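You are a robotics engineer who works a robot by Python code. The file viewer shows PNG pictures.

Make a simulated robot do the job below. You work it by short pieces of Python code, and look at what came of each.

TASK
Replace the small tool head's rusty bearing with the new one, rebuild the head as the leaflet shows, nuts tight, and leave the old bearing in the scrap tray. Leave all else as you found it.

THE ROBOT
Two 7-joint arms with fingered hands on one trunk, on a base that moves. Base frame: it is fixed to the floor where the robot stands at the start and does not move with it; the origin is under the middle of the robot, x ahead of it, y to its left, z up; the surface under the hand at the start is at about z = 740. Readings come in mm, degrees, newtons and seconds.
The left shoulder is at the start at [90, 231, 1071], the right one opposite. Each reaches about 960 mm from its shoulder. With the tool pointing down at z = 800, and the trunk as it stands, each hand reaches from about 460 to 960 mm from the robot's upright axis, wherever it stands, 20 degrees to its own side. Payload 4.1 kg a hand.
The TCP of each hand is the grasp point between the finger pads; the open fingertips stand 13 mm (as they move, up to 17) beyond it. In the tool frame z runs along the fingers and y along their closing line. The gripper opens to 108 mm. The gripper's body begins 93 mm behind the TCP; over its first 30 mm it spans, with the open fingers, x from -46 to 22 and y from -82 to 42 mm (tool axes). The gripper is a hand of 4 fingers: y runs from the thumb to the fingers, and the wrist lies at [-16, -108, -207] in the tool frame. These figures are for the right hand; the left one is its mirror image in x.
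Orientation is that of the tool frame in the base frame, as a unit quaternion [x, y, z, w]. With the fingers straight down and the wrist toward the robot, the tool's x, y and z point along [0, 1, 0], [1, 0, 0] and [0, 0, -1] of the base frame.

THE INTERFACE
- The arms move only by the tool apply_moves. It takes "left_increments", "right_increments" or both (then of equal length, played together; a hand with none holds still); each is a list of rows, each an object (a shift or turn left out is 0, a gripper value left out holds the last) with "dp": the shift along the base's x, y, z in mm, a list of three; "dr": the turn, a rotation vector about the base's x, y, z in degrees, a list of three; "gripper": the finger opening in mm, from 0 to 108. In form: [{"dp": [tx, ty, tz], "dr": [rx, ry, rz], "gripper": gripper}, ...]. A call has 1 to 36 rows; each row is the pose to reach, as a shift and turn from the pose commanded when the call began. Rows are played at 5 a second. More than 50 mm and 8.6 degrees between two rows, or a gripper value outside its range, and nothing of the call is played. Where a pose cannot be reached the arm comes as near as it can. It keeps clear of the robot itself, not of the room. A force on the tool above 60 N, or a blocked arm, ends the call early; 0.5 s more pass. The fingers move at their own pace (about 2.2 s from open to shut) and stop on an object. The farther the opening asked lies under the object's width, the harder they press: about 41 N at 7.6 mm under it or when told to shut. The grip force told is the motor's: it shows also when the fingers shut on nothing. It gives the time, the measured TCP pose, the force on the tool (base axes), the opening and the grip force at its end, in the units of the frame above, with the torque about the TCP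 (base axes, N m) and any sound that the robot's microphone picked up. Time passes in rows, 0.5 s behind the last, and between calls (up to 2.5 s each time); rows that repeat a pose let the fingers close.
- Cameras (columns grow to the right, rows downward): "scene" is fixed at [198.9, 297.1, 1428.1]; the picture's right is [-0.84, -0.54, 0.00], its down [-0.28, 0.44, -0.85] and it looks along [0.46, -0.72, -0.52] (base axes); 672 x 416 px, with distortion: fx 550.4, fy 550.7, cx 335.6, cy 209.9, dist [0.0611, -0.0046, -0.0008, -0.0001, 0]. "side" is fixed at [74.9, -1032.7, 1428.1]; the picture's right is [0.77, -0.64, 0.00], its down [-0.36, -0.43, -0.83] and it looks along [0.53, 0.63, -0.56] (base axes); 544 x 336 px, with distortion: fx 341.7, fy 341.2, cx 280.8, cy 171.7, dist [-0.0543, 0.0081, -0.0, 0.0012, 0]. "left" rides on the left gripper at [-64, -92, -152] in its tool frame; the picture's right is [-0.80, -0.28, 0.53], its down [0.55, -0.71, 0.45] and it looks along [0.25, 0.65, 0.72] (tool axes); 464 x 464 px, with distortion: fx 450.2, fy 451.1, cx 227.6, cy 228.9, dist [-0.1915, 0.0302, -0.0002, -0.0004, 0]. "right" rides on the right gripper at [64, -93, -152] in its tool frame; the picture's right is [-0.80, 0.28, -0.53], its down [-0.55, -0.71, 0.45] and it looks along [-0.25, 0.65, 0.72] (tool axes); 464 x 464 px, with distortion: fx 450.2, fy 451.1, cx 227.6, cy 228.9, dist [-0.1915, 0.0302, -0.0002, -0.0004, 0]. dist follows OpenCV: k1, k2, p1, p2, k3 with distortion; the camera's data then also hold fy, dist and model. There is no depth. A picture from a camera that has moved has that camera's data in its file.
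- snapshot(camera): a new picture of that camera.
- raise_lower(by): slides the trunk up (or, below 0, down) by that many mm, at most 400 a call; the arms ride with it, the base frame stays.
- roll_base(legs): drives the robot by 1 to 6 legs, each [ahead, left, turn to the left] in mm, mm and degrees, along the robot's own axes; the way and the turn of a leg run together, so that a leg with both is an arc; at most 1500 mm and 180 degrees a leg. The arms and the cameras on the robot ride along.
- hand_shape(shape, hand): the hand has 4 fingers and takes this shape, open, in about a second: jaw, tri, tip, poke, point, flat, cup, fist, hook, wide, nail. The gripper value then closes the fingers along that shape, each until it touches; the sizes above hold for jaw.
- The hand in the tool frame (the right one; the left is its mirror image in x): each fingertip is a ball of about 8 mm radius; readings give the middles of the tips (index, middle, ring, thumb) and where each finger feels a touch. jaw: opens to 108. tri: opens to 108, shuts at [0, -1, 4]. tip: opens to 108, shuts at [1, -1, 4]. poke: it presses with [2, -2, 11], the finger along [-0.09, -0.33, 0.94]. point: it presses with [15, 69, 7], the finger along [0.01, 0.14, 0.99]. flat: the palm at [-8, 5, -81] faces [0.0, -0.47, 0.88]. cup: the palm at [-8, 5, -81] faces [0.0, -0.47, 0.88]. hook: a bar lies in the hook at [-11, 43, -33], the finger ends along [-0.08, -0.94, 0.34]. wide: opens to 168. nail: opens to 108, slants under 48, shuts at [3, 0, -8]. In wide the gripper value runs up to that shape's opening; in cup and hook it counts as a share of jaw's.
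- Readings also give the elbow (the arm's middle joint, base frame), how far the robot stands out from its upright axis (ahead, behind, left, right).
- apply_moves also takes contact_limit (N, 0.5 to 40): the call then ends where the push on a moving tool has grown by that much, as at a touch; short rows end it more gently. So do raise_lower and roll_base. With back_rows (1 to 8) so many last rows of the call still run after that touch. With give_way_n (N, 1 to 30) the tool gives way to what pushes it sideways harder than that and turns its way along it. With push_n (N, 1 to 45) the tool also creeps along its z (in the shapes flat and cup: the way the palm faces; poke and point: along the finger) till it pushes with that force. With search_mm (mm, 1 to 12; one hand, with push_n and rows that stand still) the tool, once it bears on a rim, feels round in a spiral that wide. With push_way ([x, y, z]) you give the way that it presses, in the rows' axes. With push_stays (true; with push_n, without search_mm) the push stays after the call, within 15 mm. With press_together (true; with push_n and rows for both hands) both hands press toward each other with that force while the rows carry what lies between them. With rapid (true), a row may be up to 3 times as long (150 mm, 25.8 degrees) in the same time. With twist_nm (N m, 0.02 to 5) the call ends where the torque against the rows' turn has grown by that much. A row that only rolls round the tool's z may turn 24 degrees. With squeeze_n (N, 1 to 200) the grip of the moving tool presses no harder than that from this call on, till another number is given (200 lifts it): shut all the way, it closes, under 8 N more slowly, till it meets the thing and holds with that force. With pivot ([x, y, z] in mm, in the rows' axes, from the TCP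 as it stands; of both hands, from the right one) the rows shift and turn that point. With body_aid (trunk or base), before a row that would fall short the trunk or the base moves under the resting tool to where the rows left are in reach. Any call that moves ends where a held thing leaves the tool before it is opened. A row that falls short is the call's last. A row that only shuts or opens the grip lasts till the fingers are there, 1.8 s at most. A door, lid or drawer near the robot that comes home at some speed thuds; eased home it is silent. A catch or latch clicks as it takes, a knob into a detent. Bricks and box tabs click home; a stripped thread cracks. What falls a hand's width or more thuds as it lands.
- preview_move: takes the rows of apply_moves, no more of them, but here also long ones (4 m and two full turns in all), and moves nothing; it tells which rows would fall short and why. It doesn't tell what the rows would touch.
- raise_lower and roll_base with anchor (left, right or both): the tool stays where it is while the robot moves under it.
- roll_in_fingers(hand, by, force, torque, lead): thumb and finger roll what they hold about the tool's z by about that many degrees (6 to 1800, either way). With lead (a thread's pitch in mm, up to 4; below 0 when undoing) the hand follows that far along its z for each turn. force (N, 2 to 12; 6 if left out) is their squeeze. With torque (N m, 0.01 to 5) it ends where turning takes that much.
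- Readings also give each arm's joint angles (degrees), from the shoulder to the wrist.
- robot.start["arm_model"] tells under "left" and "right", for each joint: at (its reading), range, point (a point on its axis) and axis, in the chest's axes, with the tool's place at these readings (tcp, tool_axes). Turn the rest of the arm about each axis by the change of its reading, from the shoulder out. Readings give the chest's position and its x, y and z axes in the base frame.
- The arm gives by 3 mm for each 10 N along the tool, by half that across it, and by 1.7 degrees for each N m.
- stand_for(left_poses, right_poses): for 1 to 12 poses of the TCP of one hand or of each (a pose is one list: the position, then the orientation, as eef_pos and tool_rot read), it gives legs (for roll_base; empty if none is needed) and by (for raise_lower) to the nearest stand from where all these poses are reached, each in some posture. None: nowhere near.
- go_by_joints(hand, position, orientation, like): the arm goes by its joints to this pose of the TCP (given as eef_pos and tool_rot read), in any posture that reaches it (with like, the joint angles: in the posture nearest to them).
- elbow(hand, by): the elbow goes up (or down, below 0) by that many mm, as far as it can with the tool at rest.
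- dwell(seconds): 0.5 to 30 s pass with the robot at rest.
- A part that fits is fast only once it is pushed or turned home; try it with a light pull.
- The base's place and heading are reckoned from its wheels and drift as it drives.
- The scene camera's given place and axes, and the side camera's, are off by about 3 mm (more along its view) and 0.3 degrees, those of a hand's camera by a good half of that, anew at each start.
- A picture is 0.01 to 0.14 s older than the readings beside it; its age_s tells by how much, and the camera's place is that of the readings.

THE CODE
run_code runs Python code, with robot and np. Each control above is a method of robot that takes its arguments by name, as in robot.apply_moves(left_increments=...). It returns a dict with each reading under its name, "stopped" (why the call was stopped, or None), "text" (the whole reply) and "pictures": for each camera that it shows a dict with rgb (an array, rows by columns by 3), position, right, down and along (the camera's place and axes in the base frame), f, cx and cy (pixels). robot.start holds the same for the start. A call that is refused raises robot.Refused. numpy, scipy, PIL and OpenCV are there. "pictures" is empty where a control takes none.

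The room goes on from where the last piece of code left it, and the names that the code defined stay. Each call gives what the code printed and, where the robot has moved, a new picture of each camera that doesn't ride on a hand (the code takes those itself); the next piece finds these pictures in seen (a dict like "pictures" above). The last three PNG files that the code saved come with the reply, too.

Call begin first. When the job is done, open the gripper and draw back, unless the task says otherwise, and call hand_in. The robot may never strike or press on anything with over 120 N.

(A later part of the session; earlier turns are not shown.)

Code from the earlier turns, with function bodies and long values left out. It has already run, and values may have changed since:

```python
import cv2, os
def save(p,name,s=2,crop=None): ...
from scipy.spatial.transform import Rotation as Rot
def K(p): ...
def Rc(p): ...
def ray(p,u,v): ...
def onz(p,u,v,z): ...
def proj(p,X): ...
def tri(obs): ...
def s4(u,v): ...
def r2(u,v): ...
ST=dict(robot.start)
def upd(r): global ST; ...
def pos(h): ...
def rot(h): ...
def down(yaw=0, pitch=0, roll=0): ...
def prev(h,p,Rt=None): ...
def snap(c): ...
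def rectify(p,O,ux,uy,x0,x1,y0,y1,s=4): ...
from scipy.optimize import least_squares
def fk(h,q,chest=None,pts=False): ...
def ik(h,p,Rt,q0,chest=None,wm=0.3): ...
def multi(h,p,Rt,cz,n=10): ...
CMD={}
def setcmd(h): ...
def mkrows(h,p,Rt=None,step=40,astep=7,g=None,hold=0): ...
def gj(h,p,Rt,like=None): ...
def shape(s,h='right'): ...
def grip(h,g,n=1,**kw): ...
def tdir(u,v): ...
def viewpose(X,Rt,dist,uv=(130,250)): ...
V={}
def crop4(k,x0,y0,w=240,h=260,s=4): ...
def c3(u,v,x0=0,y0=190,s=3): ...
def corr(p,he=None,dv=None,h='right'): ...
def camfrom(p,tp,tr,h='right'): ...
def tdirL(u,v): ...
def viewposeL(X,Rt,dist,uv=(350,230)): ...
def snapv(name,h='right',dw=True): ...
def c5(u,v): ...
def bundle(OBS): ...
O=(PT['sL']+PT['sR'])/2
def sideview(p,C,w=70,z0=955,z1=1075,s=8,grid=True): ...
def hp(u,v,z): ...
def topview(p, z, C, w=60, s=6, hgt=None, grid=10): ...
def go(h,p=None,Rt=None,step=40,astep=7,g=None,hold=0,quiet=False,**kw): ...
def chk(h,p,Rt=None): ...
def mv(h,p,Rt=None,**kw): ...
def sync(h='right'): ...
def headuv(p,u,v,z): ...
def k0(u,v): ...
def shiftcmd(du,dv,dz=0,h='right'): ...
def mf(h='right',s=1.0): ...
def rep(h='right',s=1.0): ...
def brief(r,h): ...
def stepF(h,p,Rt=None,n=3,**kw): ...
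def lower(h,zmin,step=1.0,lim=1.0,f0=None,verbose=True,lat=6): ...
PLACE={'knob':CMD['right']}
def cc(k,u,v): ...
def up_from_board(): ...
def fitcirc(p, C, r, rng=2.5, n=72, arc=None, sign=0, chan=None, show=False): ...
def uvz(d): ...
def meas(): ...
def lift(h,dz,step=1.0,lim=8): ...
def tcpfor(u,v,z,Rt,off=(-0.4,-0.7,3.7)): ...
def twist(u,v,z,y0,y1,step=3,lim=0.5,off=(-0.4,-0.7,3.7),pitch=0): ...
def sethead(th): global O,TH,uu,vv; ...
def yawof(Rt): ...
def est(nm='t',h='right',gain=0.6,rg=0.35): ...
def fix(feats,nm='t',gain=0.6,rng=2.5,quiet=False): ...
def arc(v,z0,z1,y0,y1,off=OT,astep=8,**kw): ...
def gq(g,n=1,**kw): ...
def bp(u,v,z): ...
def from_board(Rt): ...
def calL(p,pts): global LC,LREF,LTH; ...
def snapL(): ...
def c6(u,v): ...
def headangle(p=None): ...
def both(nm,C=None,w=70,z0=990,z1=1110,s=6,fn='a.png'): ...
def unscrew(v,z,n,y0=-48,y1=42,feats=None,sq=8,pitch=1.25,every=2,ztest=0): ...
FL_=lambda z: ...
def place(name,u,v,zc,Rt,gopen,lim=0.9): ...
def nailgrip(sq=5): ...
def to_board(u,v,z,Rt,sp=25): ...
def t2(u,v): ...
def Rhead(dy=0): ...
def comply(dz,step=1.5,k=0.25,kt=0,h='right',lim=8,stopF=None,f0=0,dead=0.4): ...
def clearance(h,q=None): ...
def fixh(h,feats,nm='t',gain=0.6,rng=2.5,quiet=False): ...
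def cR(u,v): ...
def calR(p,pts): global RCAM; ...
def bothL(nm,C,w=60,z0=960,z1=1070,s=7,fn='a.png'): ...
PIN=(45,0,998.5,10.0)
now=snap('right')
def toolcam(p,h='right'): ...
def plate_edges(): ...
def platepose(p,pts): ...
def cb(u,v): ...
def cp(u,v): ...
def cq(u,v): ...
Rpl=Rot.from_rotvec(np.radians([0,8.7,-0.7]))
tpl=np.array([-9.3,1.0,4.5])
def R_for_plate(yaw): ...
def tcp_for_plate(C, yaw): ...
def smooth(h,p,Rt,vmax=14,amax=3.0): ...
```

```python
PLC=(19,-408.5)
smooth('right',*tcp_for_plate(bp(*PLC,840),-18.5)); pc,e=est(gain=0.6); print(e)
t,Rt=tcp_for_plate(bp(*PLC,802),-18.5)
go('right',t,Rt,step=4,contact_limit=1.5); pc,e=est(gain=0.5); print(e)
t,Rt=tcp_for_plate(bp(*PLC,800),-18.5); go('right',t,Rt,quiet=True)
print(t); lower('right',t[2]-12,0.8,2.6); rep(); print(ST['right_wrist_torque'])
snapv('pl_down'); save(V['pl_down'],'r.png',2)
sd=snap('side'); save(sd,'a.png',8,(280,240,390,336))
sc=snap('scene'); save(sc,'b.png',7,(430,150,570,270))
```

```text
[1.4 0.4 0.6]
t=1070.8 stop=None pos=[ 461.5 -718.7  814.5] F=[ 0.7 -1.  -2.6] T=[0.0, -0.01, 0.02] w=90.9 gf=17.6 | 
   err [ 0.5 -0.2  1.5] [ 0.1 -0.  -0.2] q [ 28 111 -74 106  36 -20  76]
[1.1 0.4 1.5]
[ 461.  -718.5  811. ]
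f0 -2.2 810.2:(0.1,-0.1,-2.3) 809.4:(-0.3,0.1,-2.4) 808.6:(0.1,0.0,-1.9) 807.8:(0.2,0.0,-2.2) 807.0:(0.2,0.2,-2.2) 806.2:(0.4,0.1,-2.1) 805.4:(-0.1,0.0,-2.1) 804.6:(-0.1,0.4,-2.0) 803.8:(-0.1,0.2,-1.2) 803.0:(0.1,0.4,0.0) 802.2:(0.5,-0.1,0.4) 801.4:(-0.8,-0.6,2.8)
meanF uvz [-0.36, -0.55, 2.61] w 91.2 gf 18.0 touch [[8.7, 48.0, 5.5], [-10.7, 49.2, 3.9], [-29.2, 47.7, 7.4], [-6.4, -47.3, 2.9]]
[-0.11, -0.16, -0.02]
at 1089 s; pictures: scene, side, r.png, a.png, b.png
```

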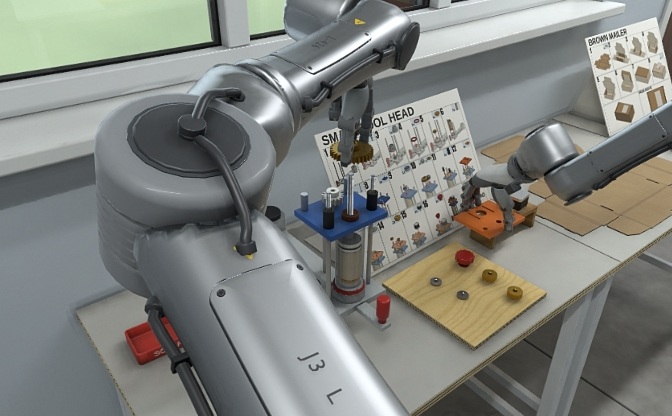

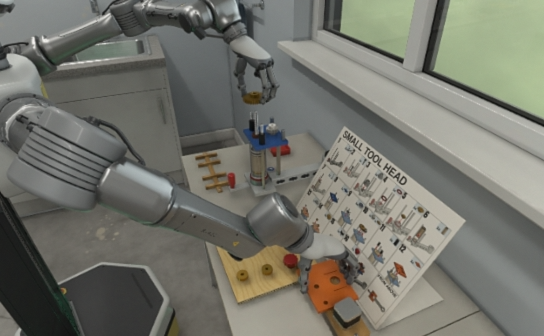

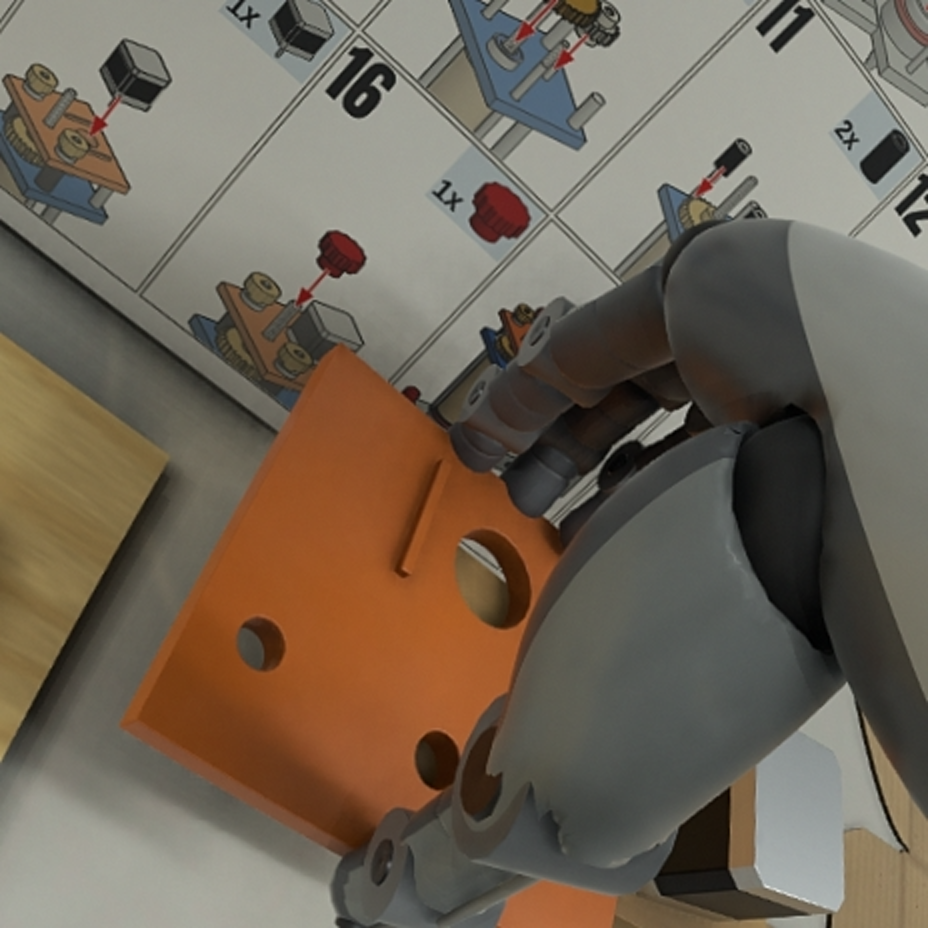

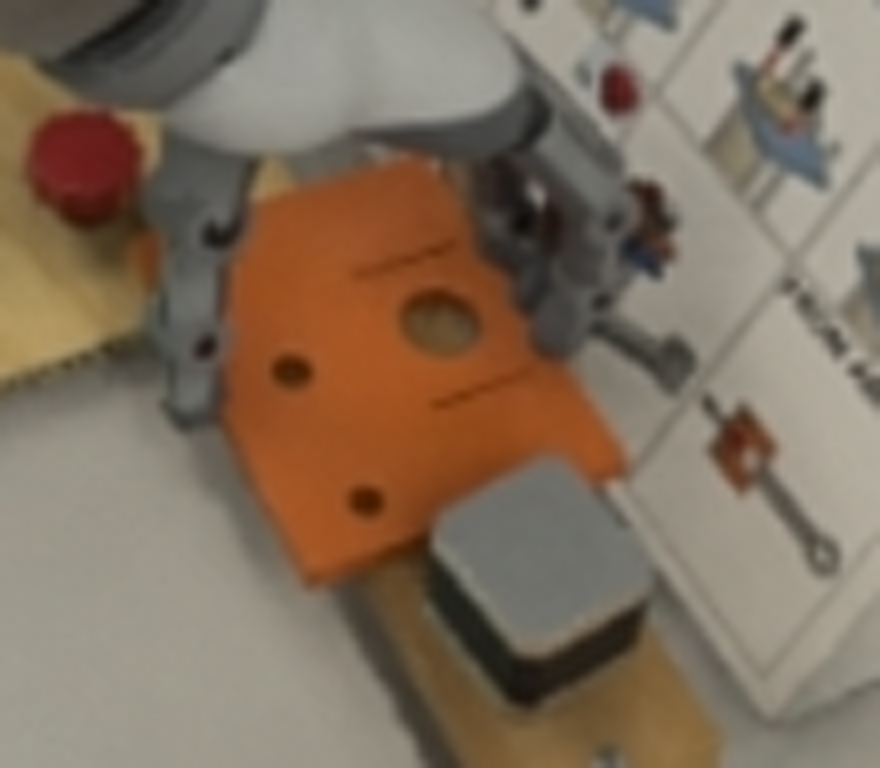

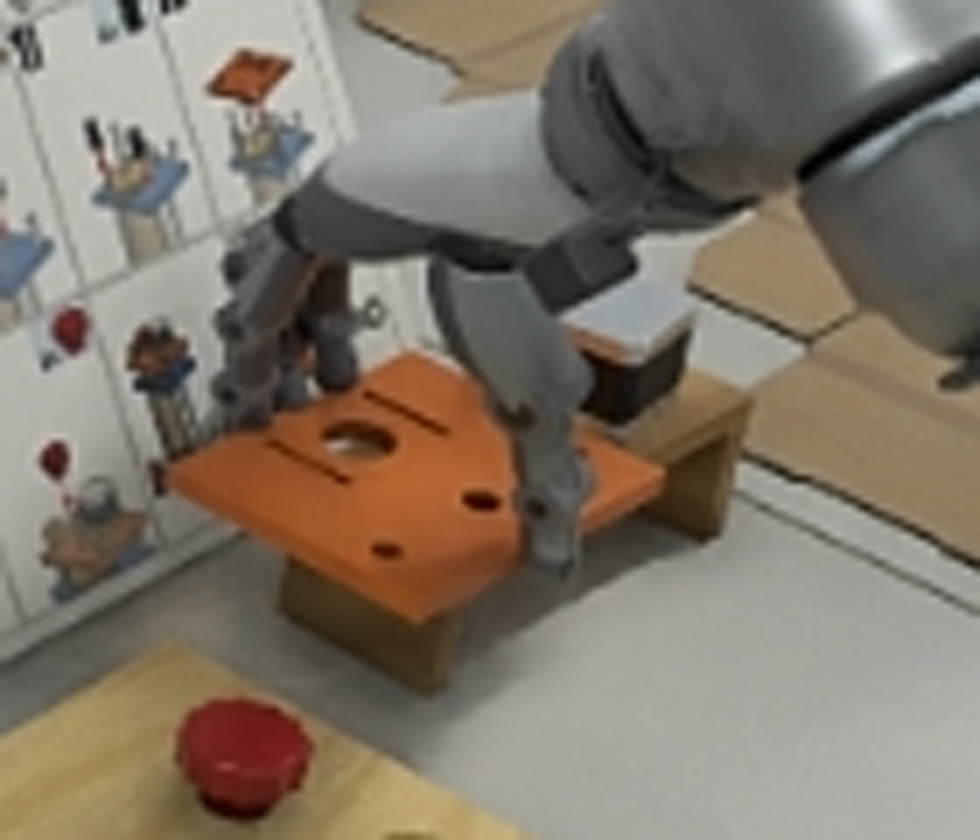

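```python
go('right',CMD['right'][0]+[0,0,0.7],quiet=True)
grip('right',108,3); snapv('pl_rel'); rep()
go('right',CMD['right'][0]+[0,0,25],step=4,quiet=True,contact_limit=2); rep()
RPk=down(-18.5)
go('right',bp(19,-400,880),RPk,step=10,astep=3,quiet=True)
pc,e=est('pl_rest',gain=0.7)
save(topview(pc,802,bp(19,-420,0),90,5,70),'a.png',1)
sc=snap('scene'); save(sc,'b.png',7,(430,150,570,270))
```

```text
grip->108: w=104.8 gf=0.1 F=[0.3, -0.6, 0.2] tips=[[8.9, 60.3, 3.8], [-9.6, 61.5, 5.5], [-27.7, 62.1, -0.1], [-7.4, -61.4, 1.8]] {}
meanF uvz [0.13, -0.1, 0.05] w 104.4 gf 0.1 touch None
meanF uvz [0.15, -0.17, 0.07] w 104.4 gf 0.1 touch None
at 1099 s; pictures: scene, side, a.png, b.png
```

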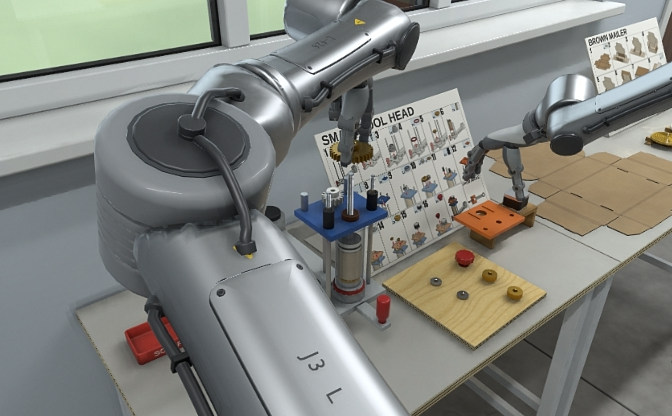

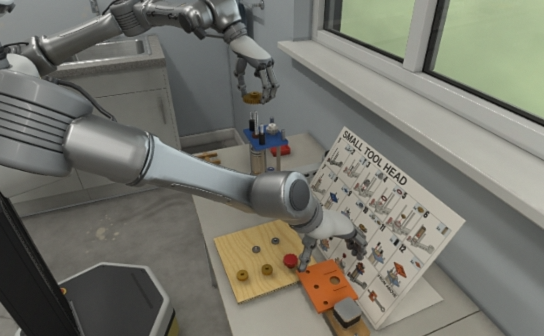

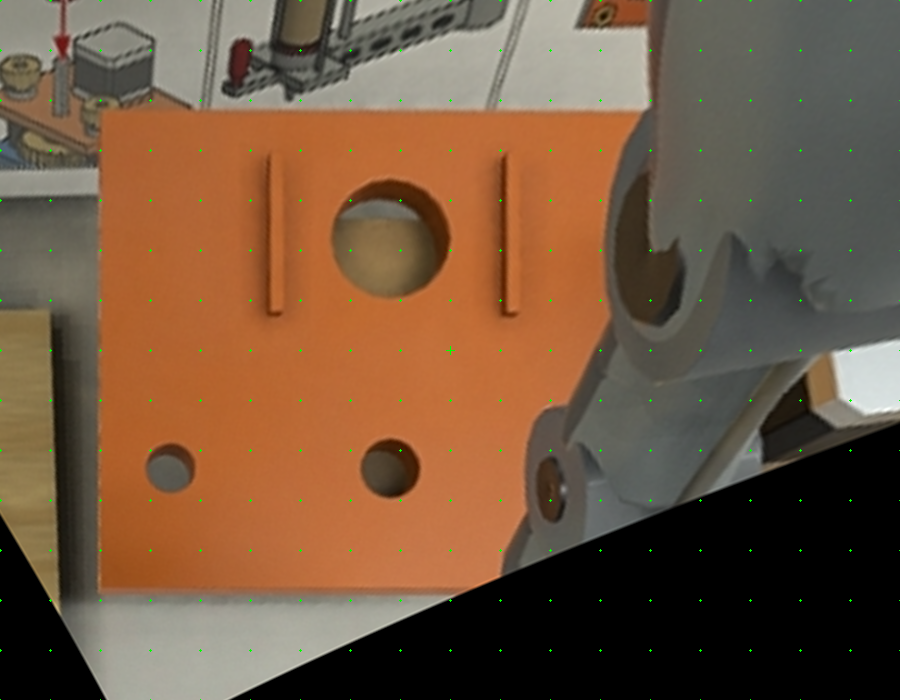

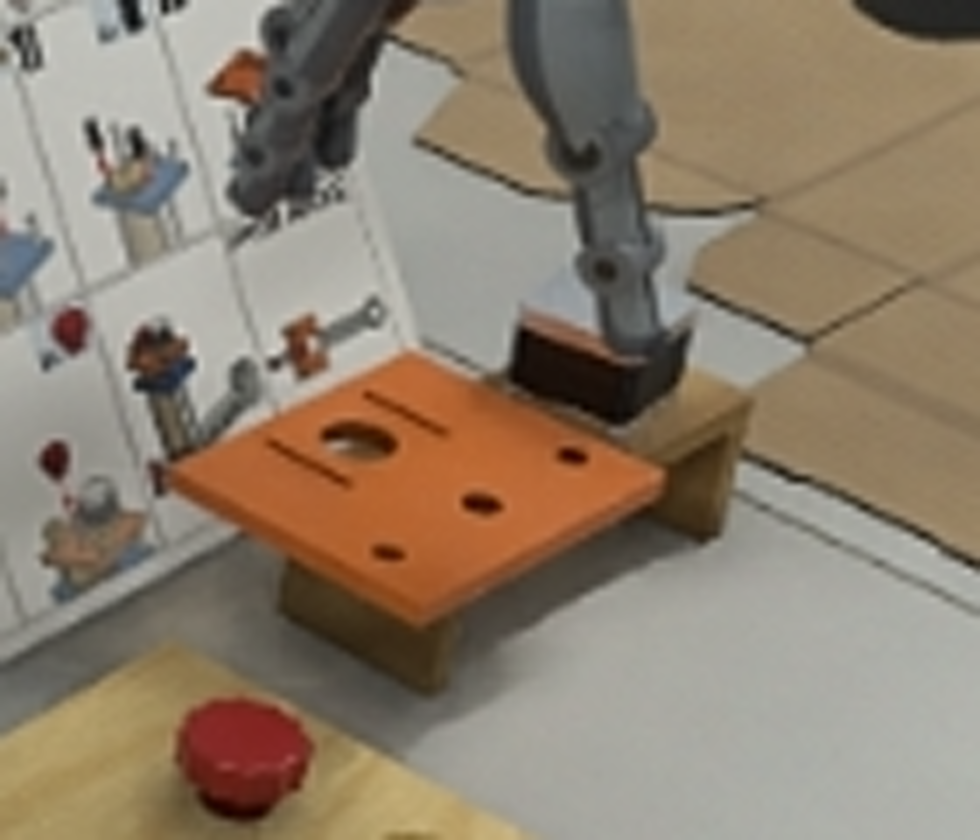

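```python
mv('right',bp(-40,-300,1000),down(30),quiet=True)
shape('fist')
RO=down(45,28); tR=viewpose(hp(0,0,1005),RO,315,(120,235)); print(tR,uvz(tR-O))
mv('right',tR,RO,step=25)
TRS=bp(-110,147,0)
smooth('left',bp(-60,150,1080),down(-40),vmax=22)
smooth('left',bp(-125,175,860),down(-18.5),vmax=22); rep('left')
pa,e=est('La','left',gain=1); print(clearance('left'),ST['left_joint angles'])
smooth('left',bp(-125,195,820),down(-18.5),vmax=22)
pb,e=est('Lb','left',gain=0.8)
save(np.vstack([topview(c,756,bp(-110,147,0),70,6,50) for c in (pa,pb)]),'a.png',1)
snapv('R1'); save(V['R1'],'r.png',2)
```

```text
fist 0.0 [[8.0, 17.1, -16.2], [-11.2, -9.4, -55.4], [-27.0, -10.2, -64.3], [9.5, 24.5, -29.4]] None
[ 514.8 -454.8 1063.2] [ -15.1 -130.7   33.5]
t=1104.5 stop=None pos=[ 516.6 -452.8 1063.3] F=[0.3 0.3 0.5] T=[0.0, -0.02, -0.01] w=0.0 gf=0.0 | 
   err [1.8 2.  0.1] [0.2 0.4 0.1] q [ 68 118 -68 112 165 -39 -63]
meanF uvz [0.1, 0.18, -2.73] w 47.7 gf 14.3 touch [[-7.5, 24.0, 3.6], [7.9, 25.0, 3.7], None, [4.4, -31.3, 2.3]]
([('head', 221), ('handle', 268)], 1024) [96.5, 25.0, -98.3, 122.5, 45.6, -74.4, 111.5]
at 1116 s; pictures: scene, side, a.png, r.png
```

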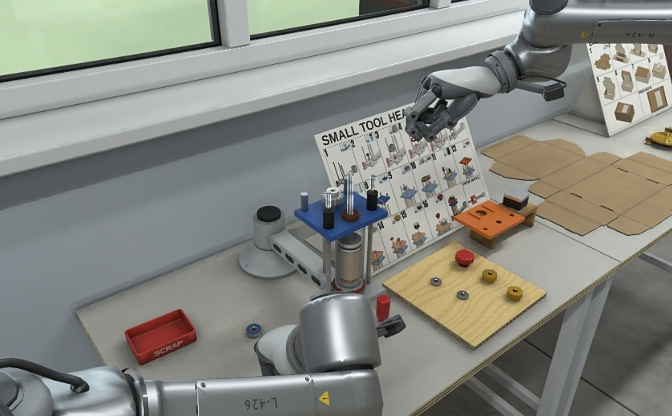

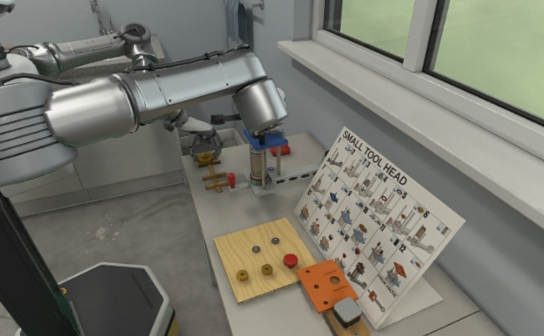

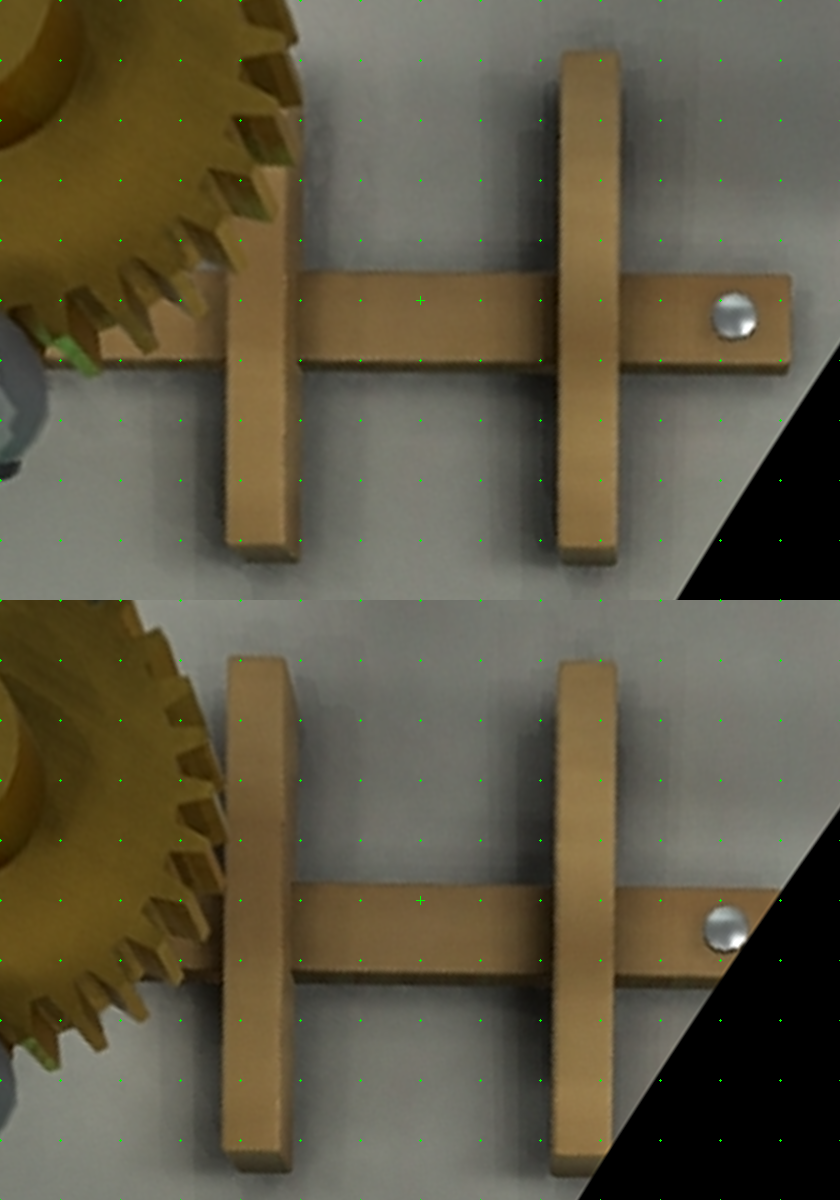

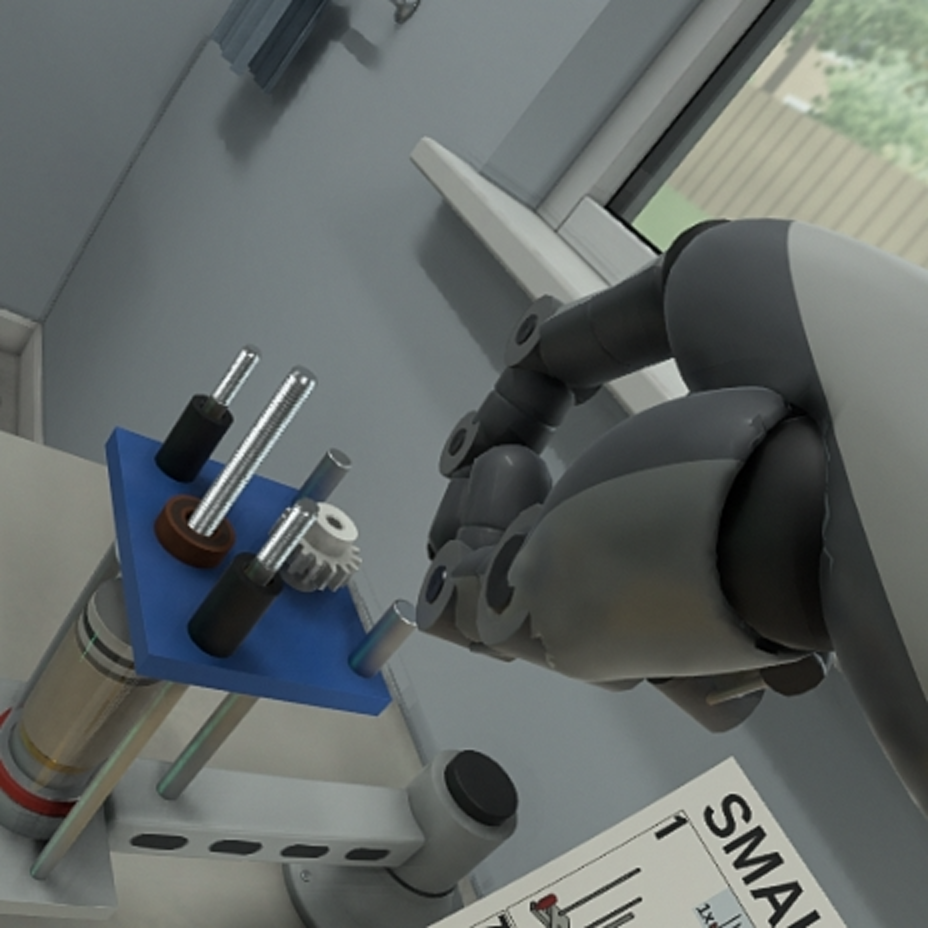

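```python
def inhand(pc,h,zt,r,rng=2.5,c0=(0,0),**kw):
    # fit a level circle at tool depth zt; returns its centre in tool axes, radius, quality
    P0,Rq=pc['tp'],pc['tr']; C=P0+Rq.apply([c0[0],c0[1],zt]); a=fitcirc(pc,C,r,rng,**kw); a=fitcirc(pc,hp(a[0],a[1],C[2]),a[2],1.0,**kw)
    return np.r_[Rq.inv().apply(hp(a[0],a[1],C[2])-P0),a[2:]]
gi=inhand(pb,'left',-9.2,11.9,c0=(0.5,-2),arc=(120,330)); print(gi)
RT=down(-18.5); OGi=np.array([gi[0],gi[1],11.2])
def tcpb(u,v,z,Rt,off): return bp(u,v,z)-Rt.apply(off)
smooth('left',tcpb(-110.5,147,772,RT,OGi),RT,vmax=14); pc,e=est('t','left',gain=0.5); print(e)
go('left',tcpb(-110.5,147,762,RT,OGi),RT,step=3,quiet=True,contact_limit=1.5)
lower('left',756,1.0,2.6); rep('left'); print(ST['left_wrist_torque'])
snapv('gear_down','left'); save(V['gear_down'],'l.png',2)
```

```text
[ 2.6 -3.2 -9.2 11.9  0.9]
[-0.5  0.   0.2]
f0 -2.49 772.2:(-0.5,0.1,-2.5) 771.2:(0.0,0.0,-2.3) 770.2:(-0.0,0.7,-2.7) 769.2:(-0.0,-0.0,-2.1) 768.2:(0.1,0.1,-2.7) 767.2:(-0.2,-0.2,-2.6) 766.2:(0.1,-0.1,-2.7) 765.2:(0.1,0.2,-1.8) 764.2:(-0.2,0.1,-0.7) 763.2:(0.7,-0.8,3.6)
meanF uvz [1.15, -1.11, 3.38] w 48.0 gf 14.1 touch [[-7.9, 23.9, 3.5], [7.9, 25.0, 4.3], None, [4.1, -30.9, 3.1]]
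[0.03, 0.03, 0.0]
at 1135 s; pictures: scene, side, l.png
```

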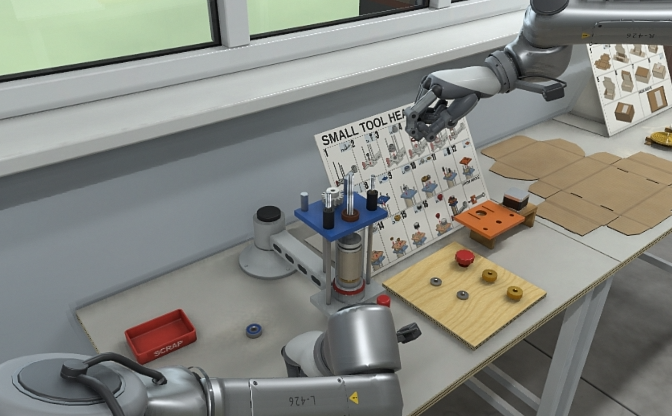

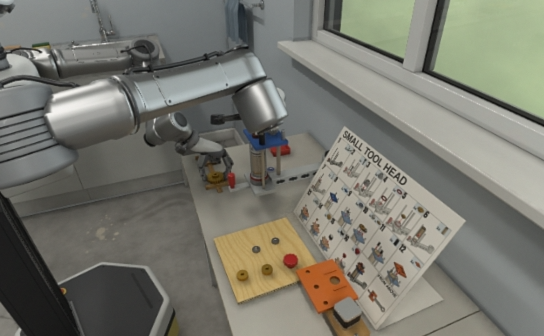

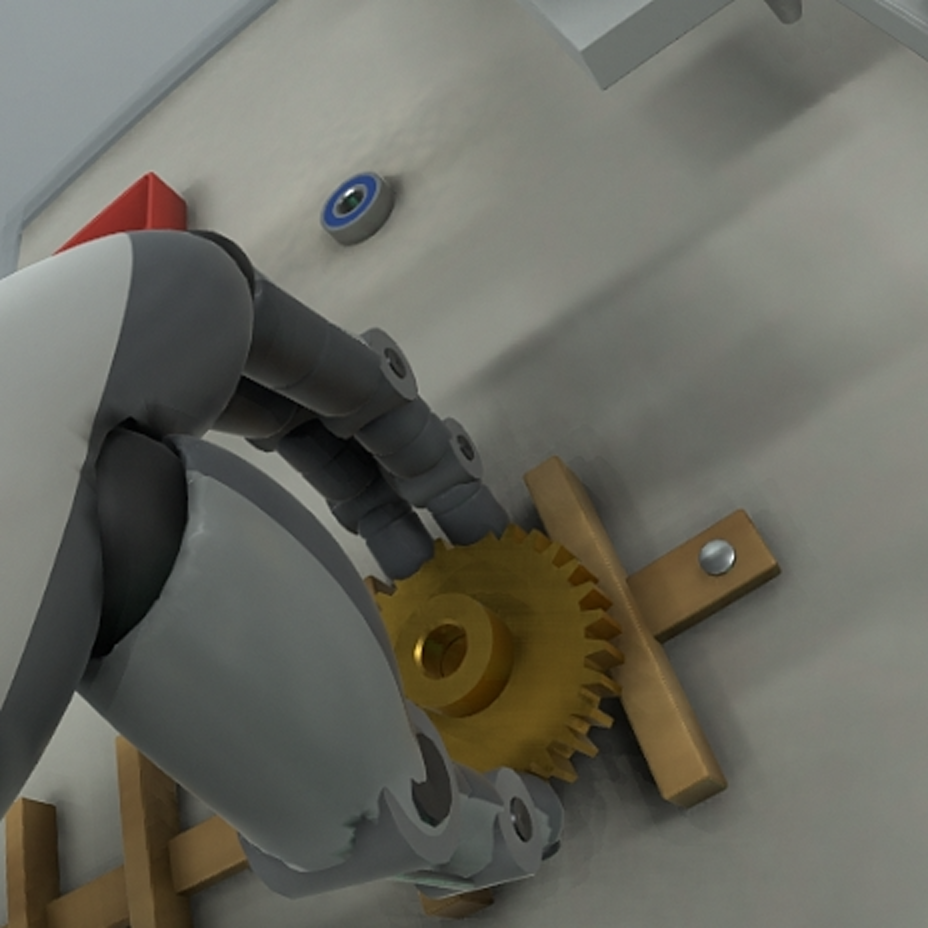

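```python
go('left',CMD['left'][0]+[0,0,0.9],quiet=True); PLACE['gear']=CMD['left']
grip('left',74,2); snapv('gear_rel','left')
go('left',CMD['left'][0]+[0,0,45],step=6,quiet=True,contact_limit=2)
pc,e=est('gear_rest','left',gain=0.3)
save(np.hstack([topview(pc,z,bp(-110.5,147,0),55,6) for z in (753.5,765.5)]),'a.png',1)
def cR(u,v): return ((u+.5)/2-.5,(v+.5)/2-.5)
pr,e=est('R1',gain=1)
calR(V['R1'],[((0,44,1029.6),cR(252,351)),((0,-44,1029.6),cR(309,506)),((45,0,998.5),cR(336,521)),((-25,57.4,970),cR(116,428)),((-25,-57.5,970),cR(149,660)),((70.7,-57.5,970),cR(390,696))])
save(sideview(RCAM,O,60,950,1060,9),'b.png',1)
```

```text
grip->74: w=76.6 gf=0.1 F=[-0.5, 0.1, 0.4] tips=[[-9.5, 43.9, 4.2], [9.1, 44.0, 4.3], [26.9, -8.1, -60.2], [5.3, -44.3, 2.8]] {}
calR [-0.88, -0.22, 3.37, 0.1, 0.61, -0.39] rms 0.8908138956757267
at 1141 s; pictures: scene, side, a.png, b.png
```

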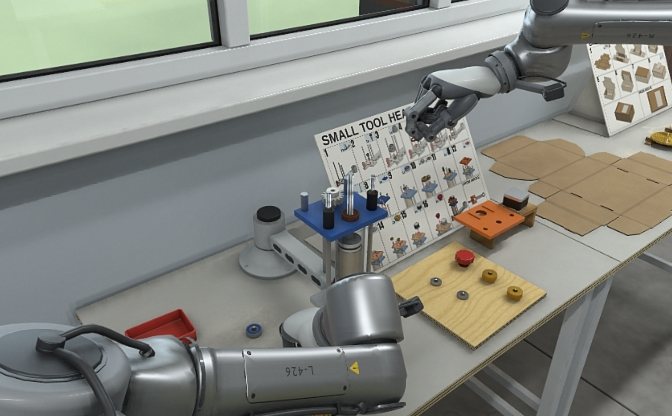

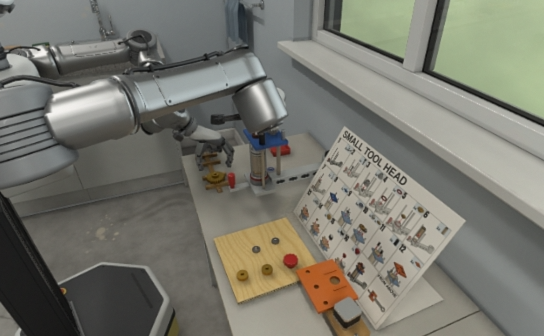

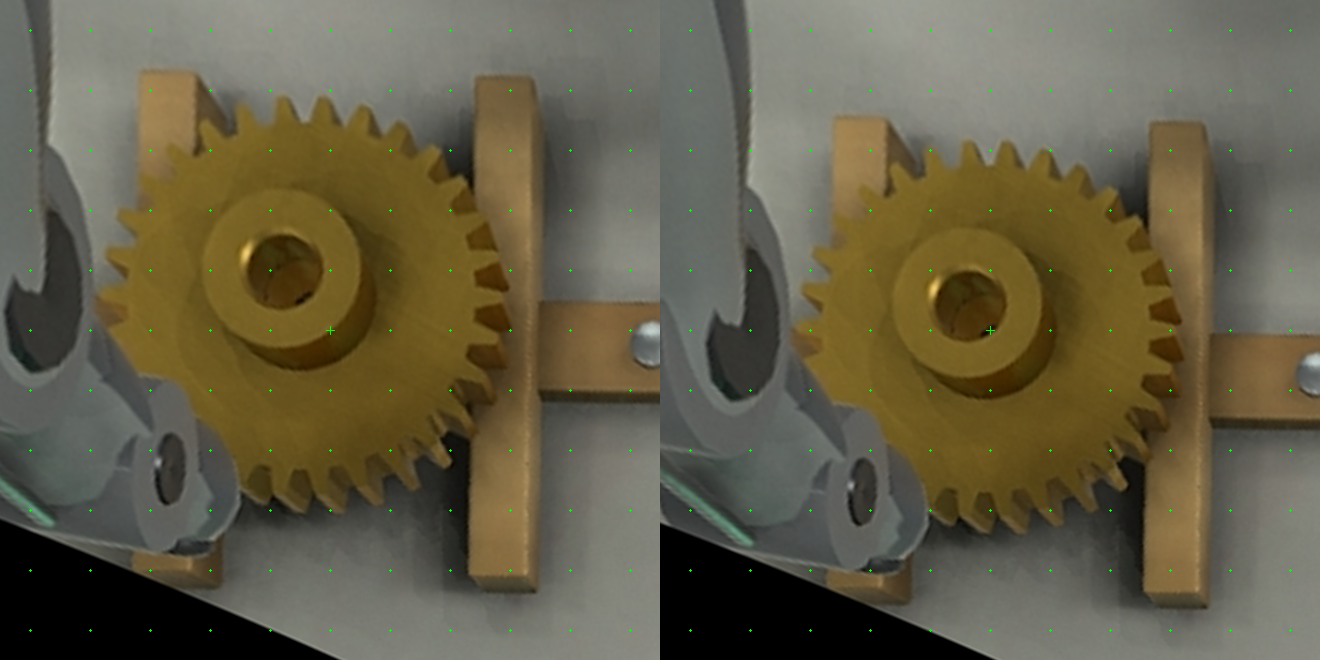

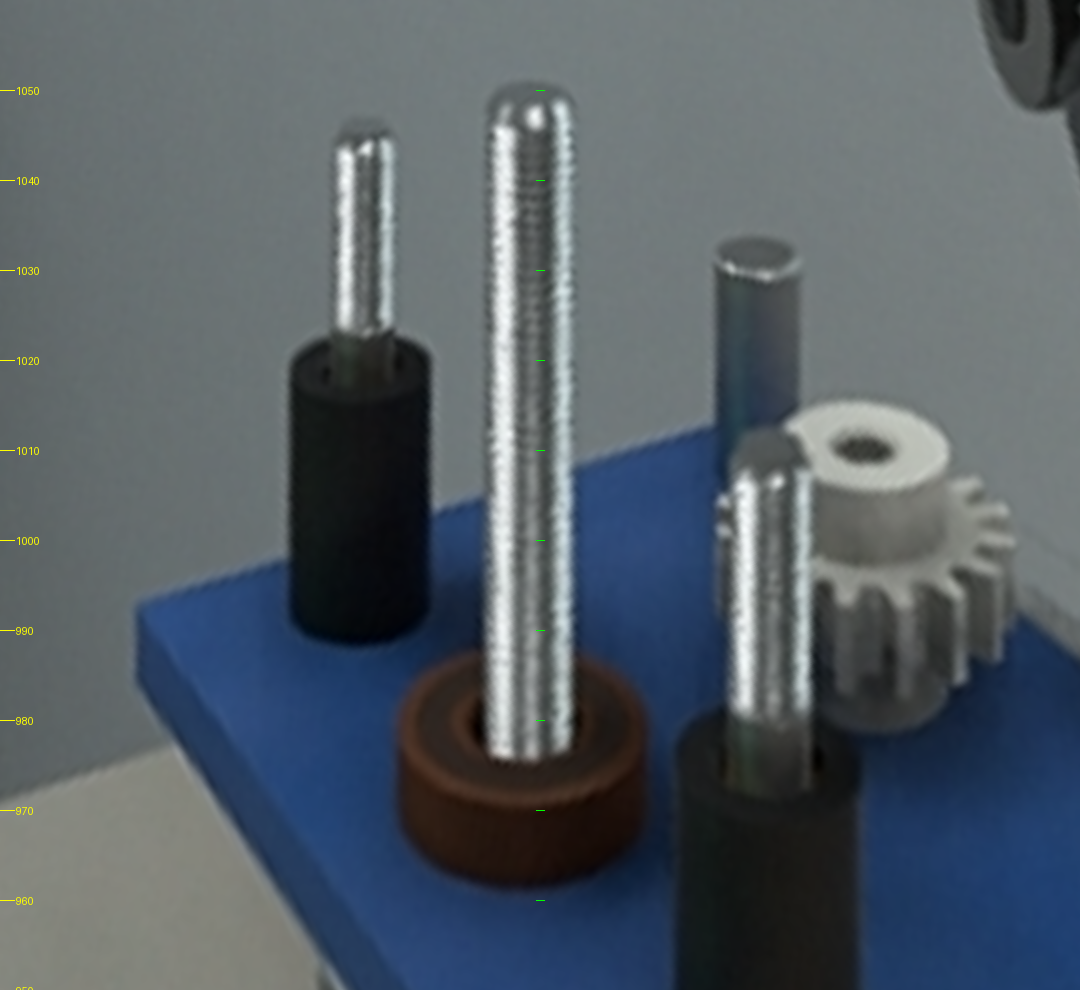

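```python
RBe=down(-63.5,4); OB_=(0.5,-1.0,3.6)
mv('left',bp(-110,160,1080),down(-30),quiet=True,g=42)
mv('left',tcpfor(-1,1,1068,RBe,OB_),RBe,quiet=True,step=30)
pc=fixh('left',[PIN],gain=0.7)
bo=fitcirc(pc,hp(-1,1,979),14,2.5,arc=(45,225)); print('bearing',bo); save(topview(pc,979,hp(10,0,0),55,7),'b.png',1)
```

```text
fix: readings off [ 0.6 -2.2  0.3] features [[0.5, 0.11, 9.92, 0.83]]
bearing [-0.8  1.5 13.9  0.9]
at 1145 s; pictures: scene, side, b.png
```

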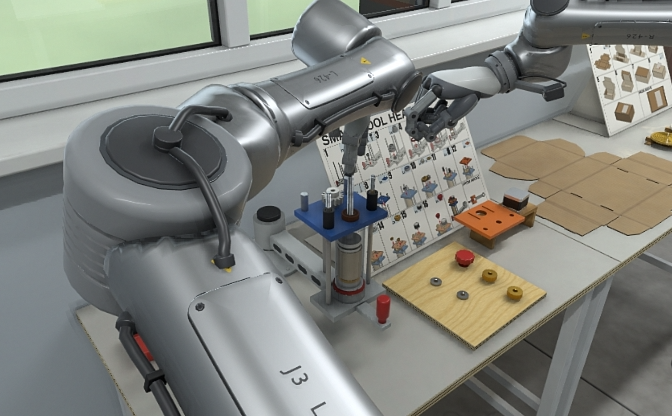

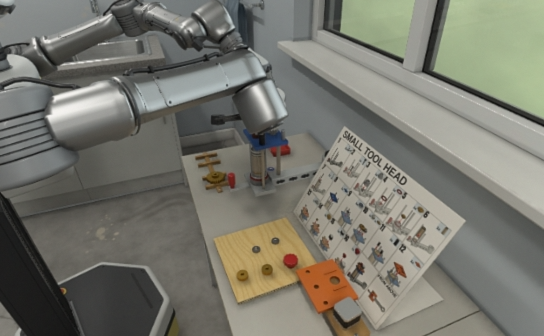

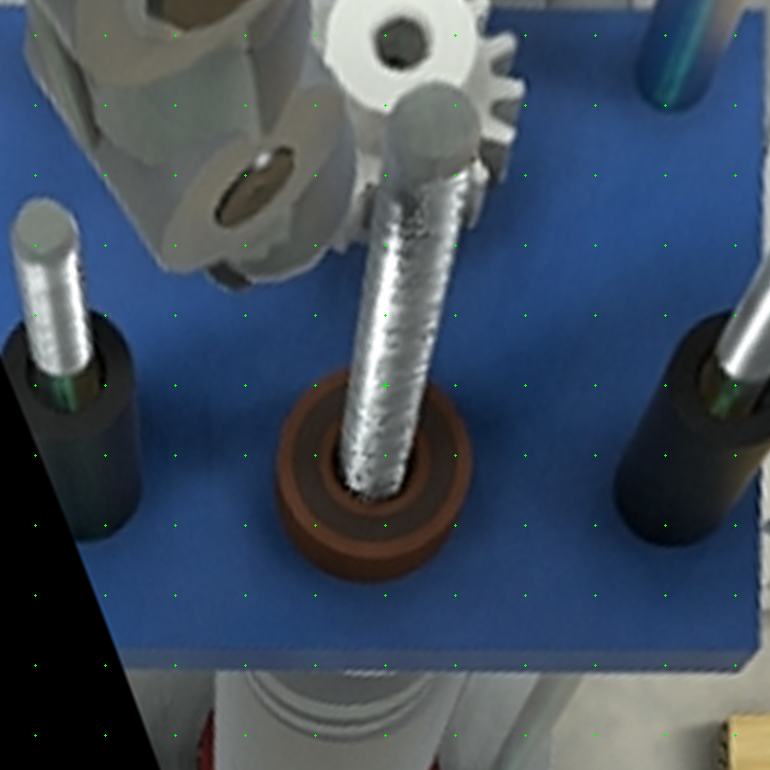

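```python
RBe=down(yawof(Rhead(-50)),4); BC=np.array([-0.8,1.4]); BF=(-0.8,1.4,979,13.9,dict(arc=(100,260)))
go('left',tcpfor(*BC,1035,RBe,OB_),RBe,g=38,step=8,quiet=True,contact_limit=2.5)
pc=fixh('left',[BF],gain=0.3,rng=2)
go('left',tcpfor(*BC,1003,RBe,OB_),RBe,step=6,quiet=True,contact_limit=2)
pc=fixh('left',[BF],gain=0.3,rng=2)
go('left',tcpfor(*BC,1001,RBe,OB_),RBe,quiet=True)
lower('left',989,2.5,0.9,lat=1.5)
pc=fixh('left',[BF],gain=0.3,rng=2)
go('left',tcpfor(*BC,983.5,RBe,OB_),RBe,quiet=True)
lower('left',978,0.8,2.2,lat=3); rep('left'); print(ST['left_fingertips'])
bothL('b0',O,w=50,z0=955,z1=1065,s=8)
```

```text
fix: readings off [ 1.7  2.5 -0.4] features [[-0.05, -0.79, 13.87, 0.96]]
fix: readings off [-0.   1.1 -0.1] features [[0.53, -0.4, 13.76, 0.83]]
f0 0.12 1002.2:(0.3,-0.1,0.5) 999.7:(-0.0,-0.2,0.0) 997.2:(-0.1,0.2,-0.2) 994.7:(-0.4,0.2,0.3) 992.2:(0.0,-0.1,0.2) 989.7:(0.1,-0.4,0.0) 989.0:(0.1,0.4,0.1)
fix: readings off [0.5 0.7 0. ] features [[-0.56, 0.31, 13.29, 0.75]]
f0 0.11 986.4:(-0.0,-0.1,-0.2) 985.6:(-0.0,-0.1,0.3) 984.8:(-0.1,-0.1,1.6) 984.0:(1.0,0.3,1.7) 983.2:(0.5,-0.5,2.8)
meanF uvz [0.13, -0.57, 3.13] w 37.1 gf 0.1 touch [None, None, None, [-0.4, -31.5, 12.2]]
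[[-8.4, 27.0, 3.8], [9.2, 27.2, 5.5], [26.9, -8.5, -59.7], [2.2, -25.7, 2.8]]
at 1167 s; pictures: scene, side, a.png
```

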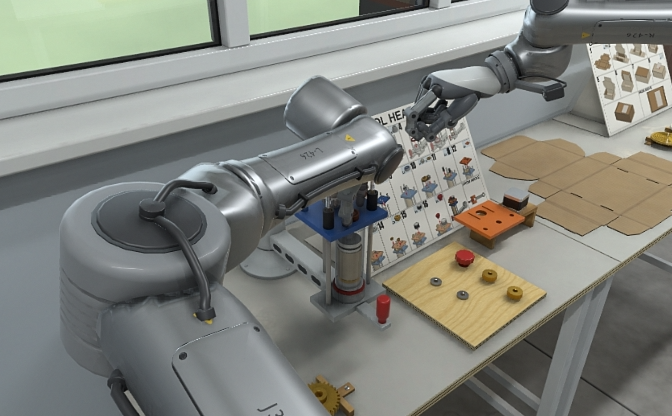

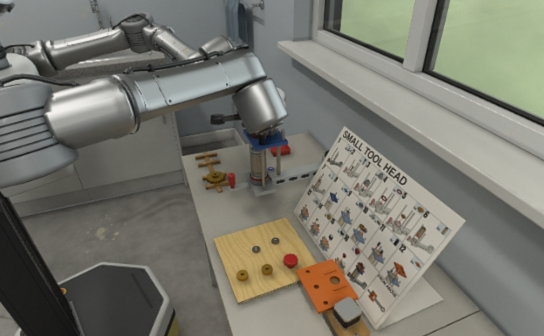

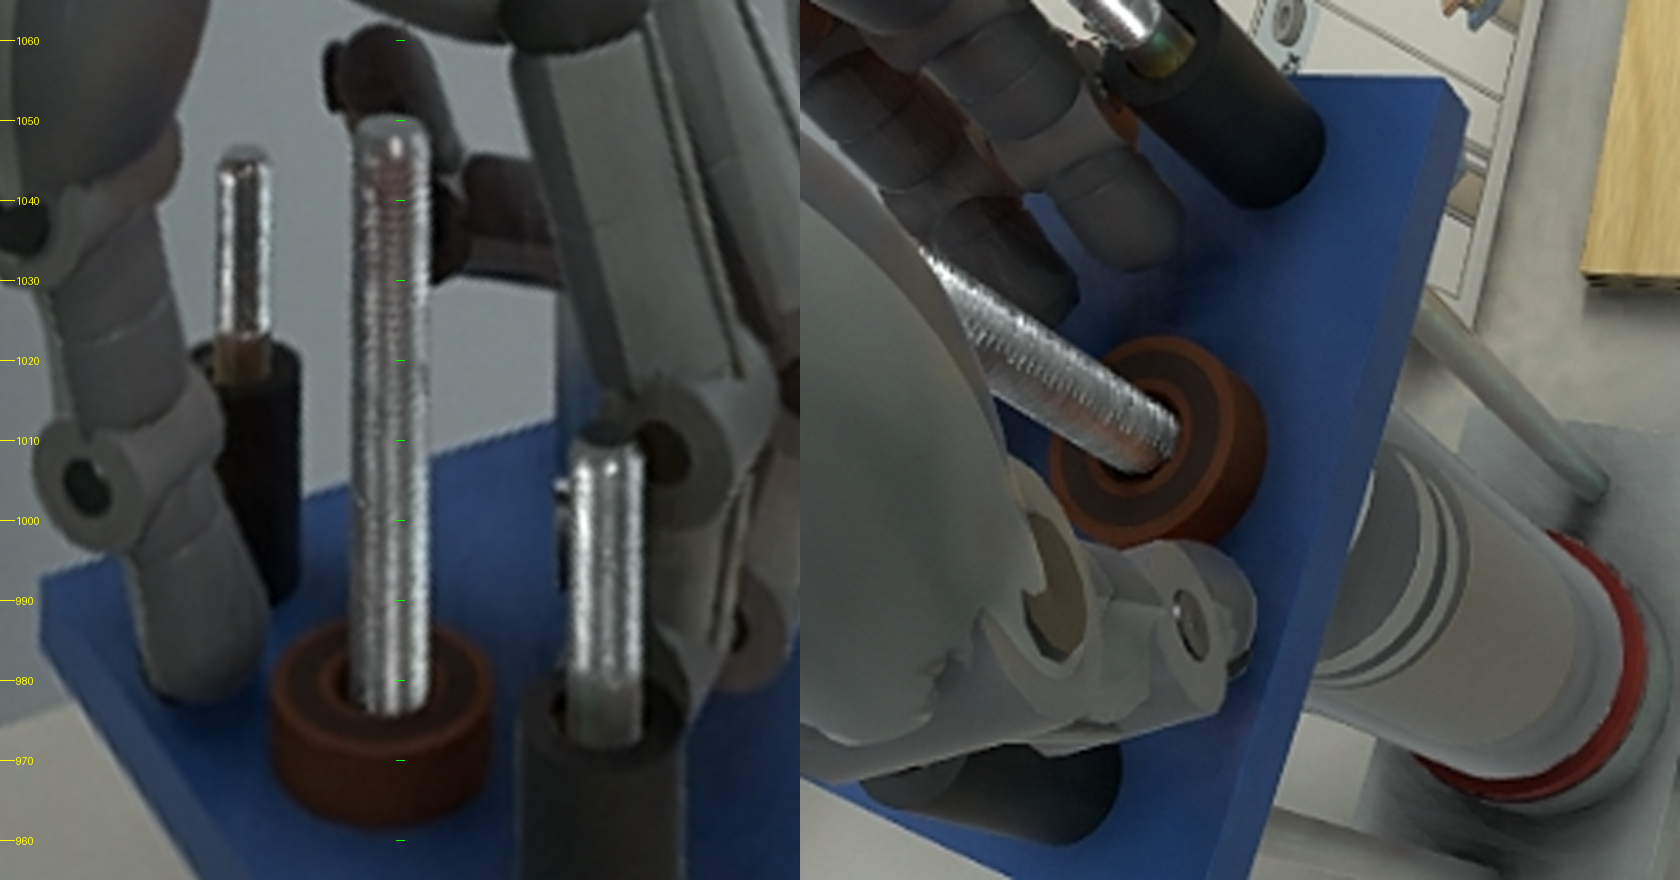

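```python
RBe=down(yawof(Rhead(-50)),1.5)
P0=CMD['left'][0].copy(); go('left',P0+[0,0,3],quiet=True)
go('left',tcpfor(*BC,982.3,RBe,OB_),RBe,quiet=True)
lower('left',979,0.7,2.2,lat=3,f0=0); rep('left')
def pushgrip(h,sq=5,pn=3,n=8):
    P0,Rq=CMD[h]
    r=upd(robot.apply_moves(**{h+'_increments':[{'gripper':0.0}]*n},squeeze_n=sq,push_n=pn)); brief(r,h)
    CMD[h]=(np.array([P0[0],P0[1],pos(h)[2]-0.5]),Rq); print(r[h+'_fingertips']); rep(h)
pushgrip('left',5,3)
comply(8,1.0,0.4,0,h='left',lim=6); rep('left')
bothL('b1',O,w=50,z0=955,z1=1065,s=8); print(ST['left_fingertips'])
```

```text
f0 0 985.2:(0.2,0.3,0.1) 984.5:(-0.5,0.2,0.2) 983.8:(0.0,0.1,0.3) 983.1:(0.4,0.5,0.7) 982.4:(-1.0,0.5,2.5)
meanF uvz [-0.53, 0.05, 2.31] w 39.3 gf 0.0 touch [None, None, None, [-2.1, -30.0, 11.7]]
t=1176.0 stop=None pos=[ 570.6 -336.1  983.8] F=[0.3 0.8 2.7] T=[0.03, 0.0, 0.0] w=18.2 gf=4.5 | 
[[-8.4, 14.9, 5.0], [9.3, 15.8, 5.0], [27.7, -4.9, -69.2], [1.2, -22.2, 3.3]]
meanF uvz [-0.26, 1.08, 2.89] w 18.2 gf 5.3 touch [[-7.0, 9.4, 4.7], [8.5, 10.6, 4.6], None, [0.7, -18.0, 6.7]]
984.3:[-0.2, -0.5, 1.0] 985.3:[0.4, -0.2, 0.7] 986.3:[-0.1, -0.1, -0.0] 987.3:[0.3, 0.0, -0.3] 988.3:[0.4, 0.2, 0.0] 989.3:[0.2, 0.0, -0.5] 990.3:[0.2, -0.3, 0.2] 991.3:[-0.1, 0.0, -0.2]
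meanF uvz [0.23, -0.28, -0.34] w 18.0 gf 5.2 touch [[-7.2, 9.3, 5.5], [7.9, 10.4, 5.8], None, [2.1, -16.7, 4.7]]
[[-9.2, 15.3, 5.1], [10.2, 15.7, 5.3], [27.7, -4.9, -69.2], [1.2, -22.2, 3.3]]
at 1189 s; pictures: scene, side, a.png
```

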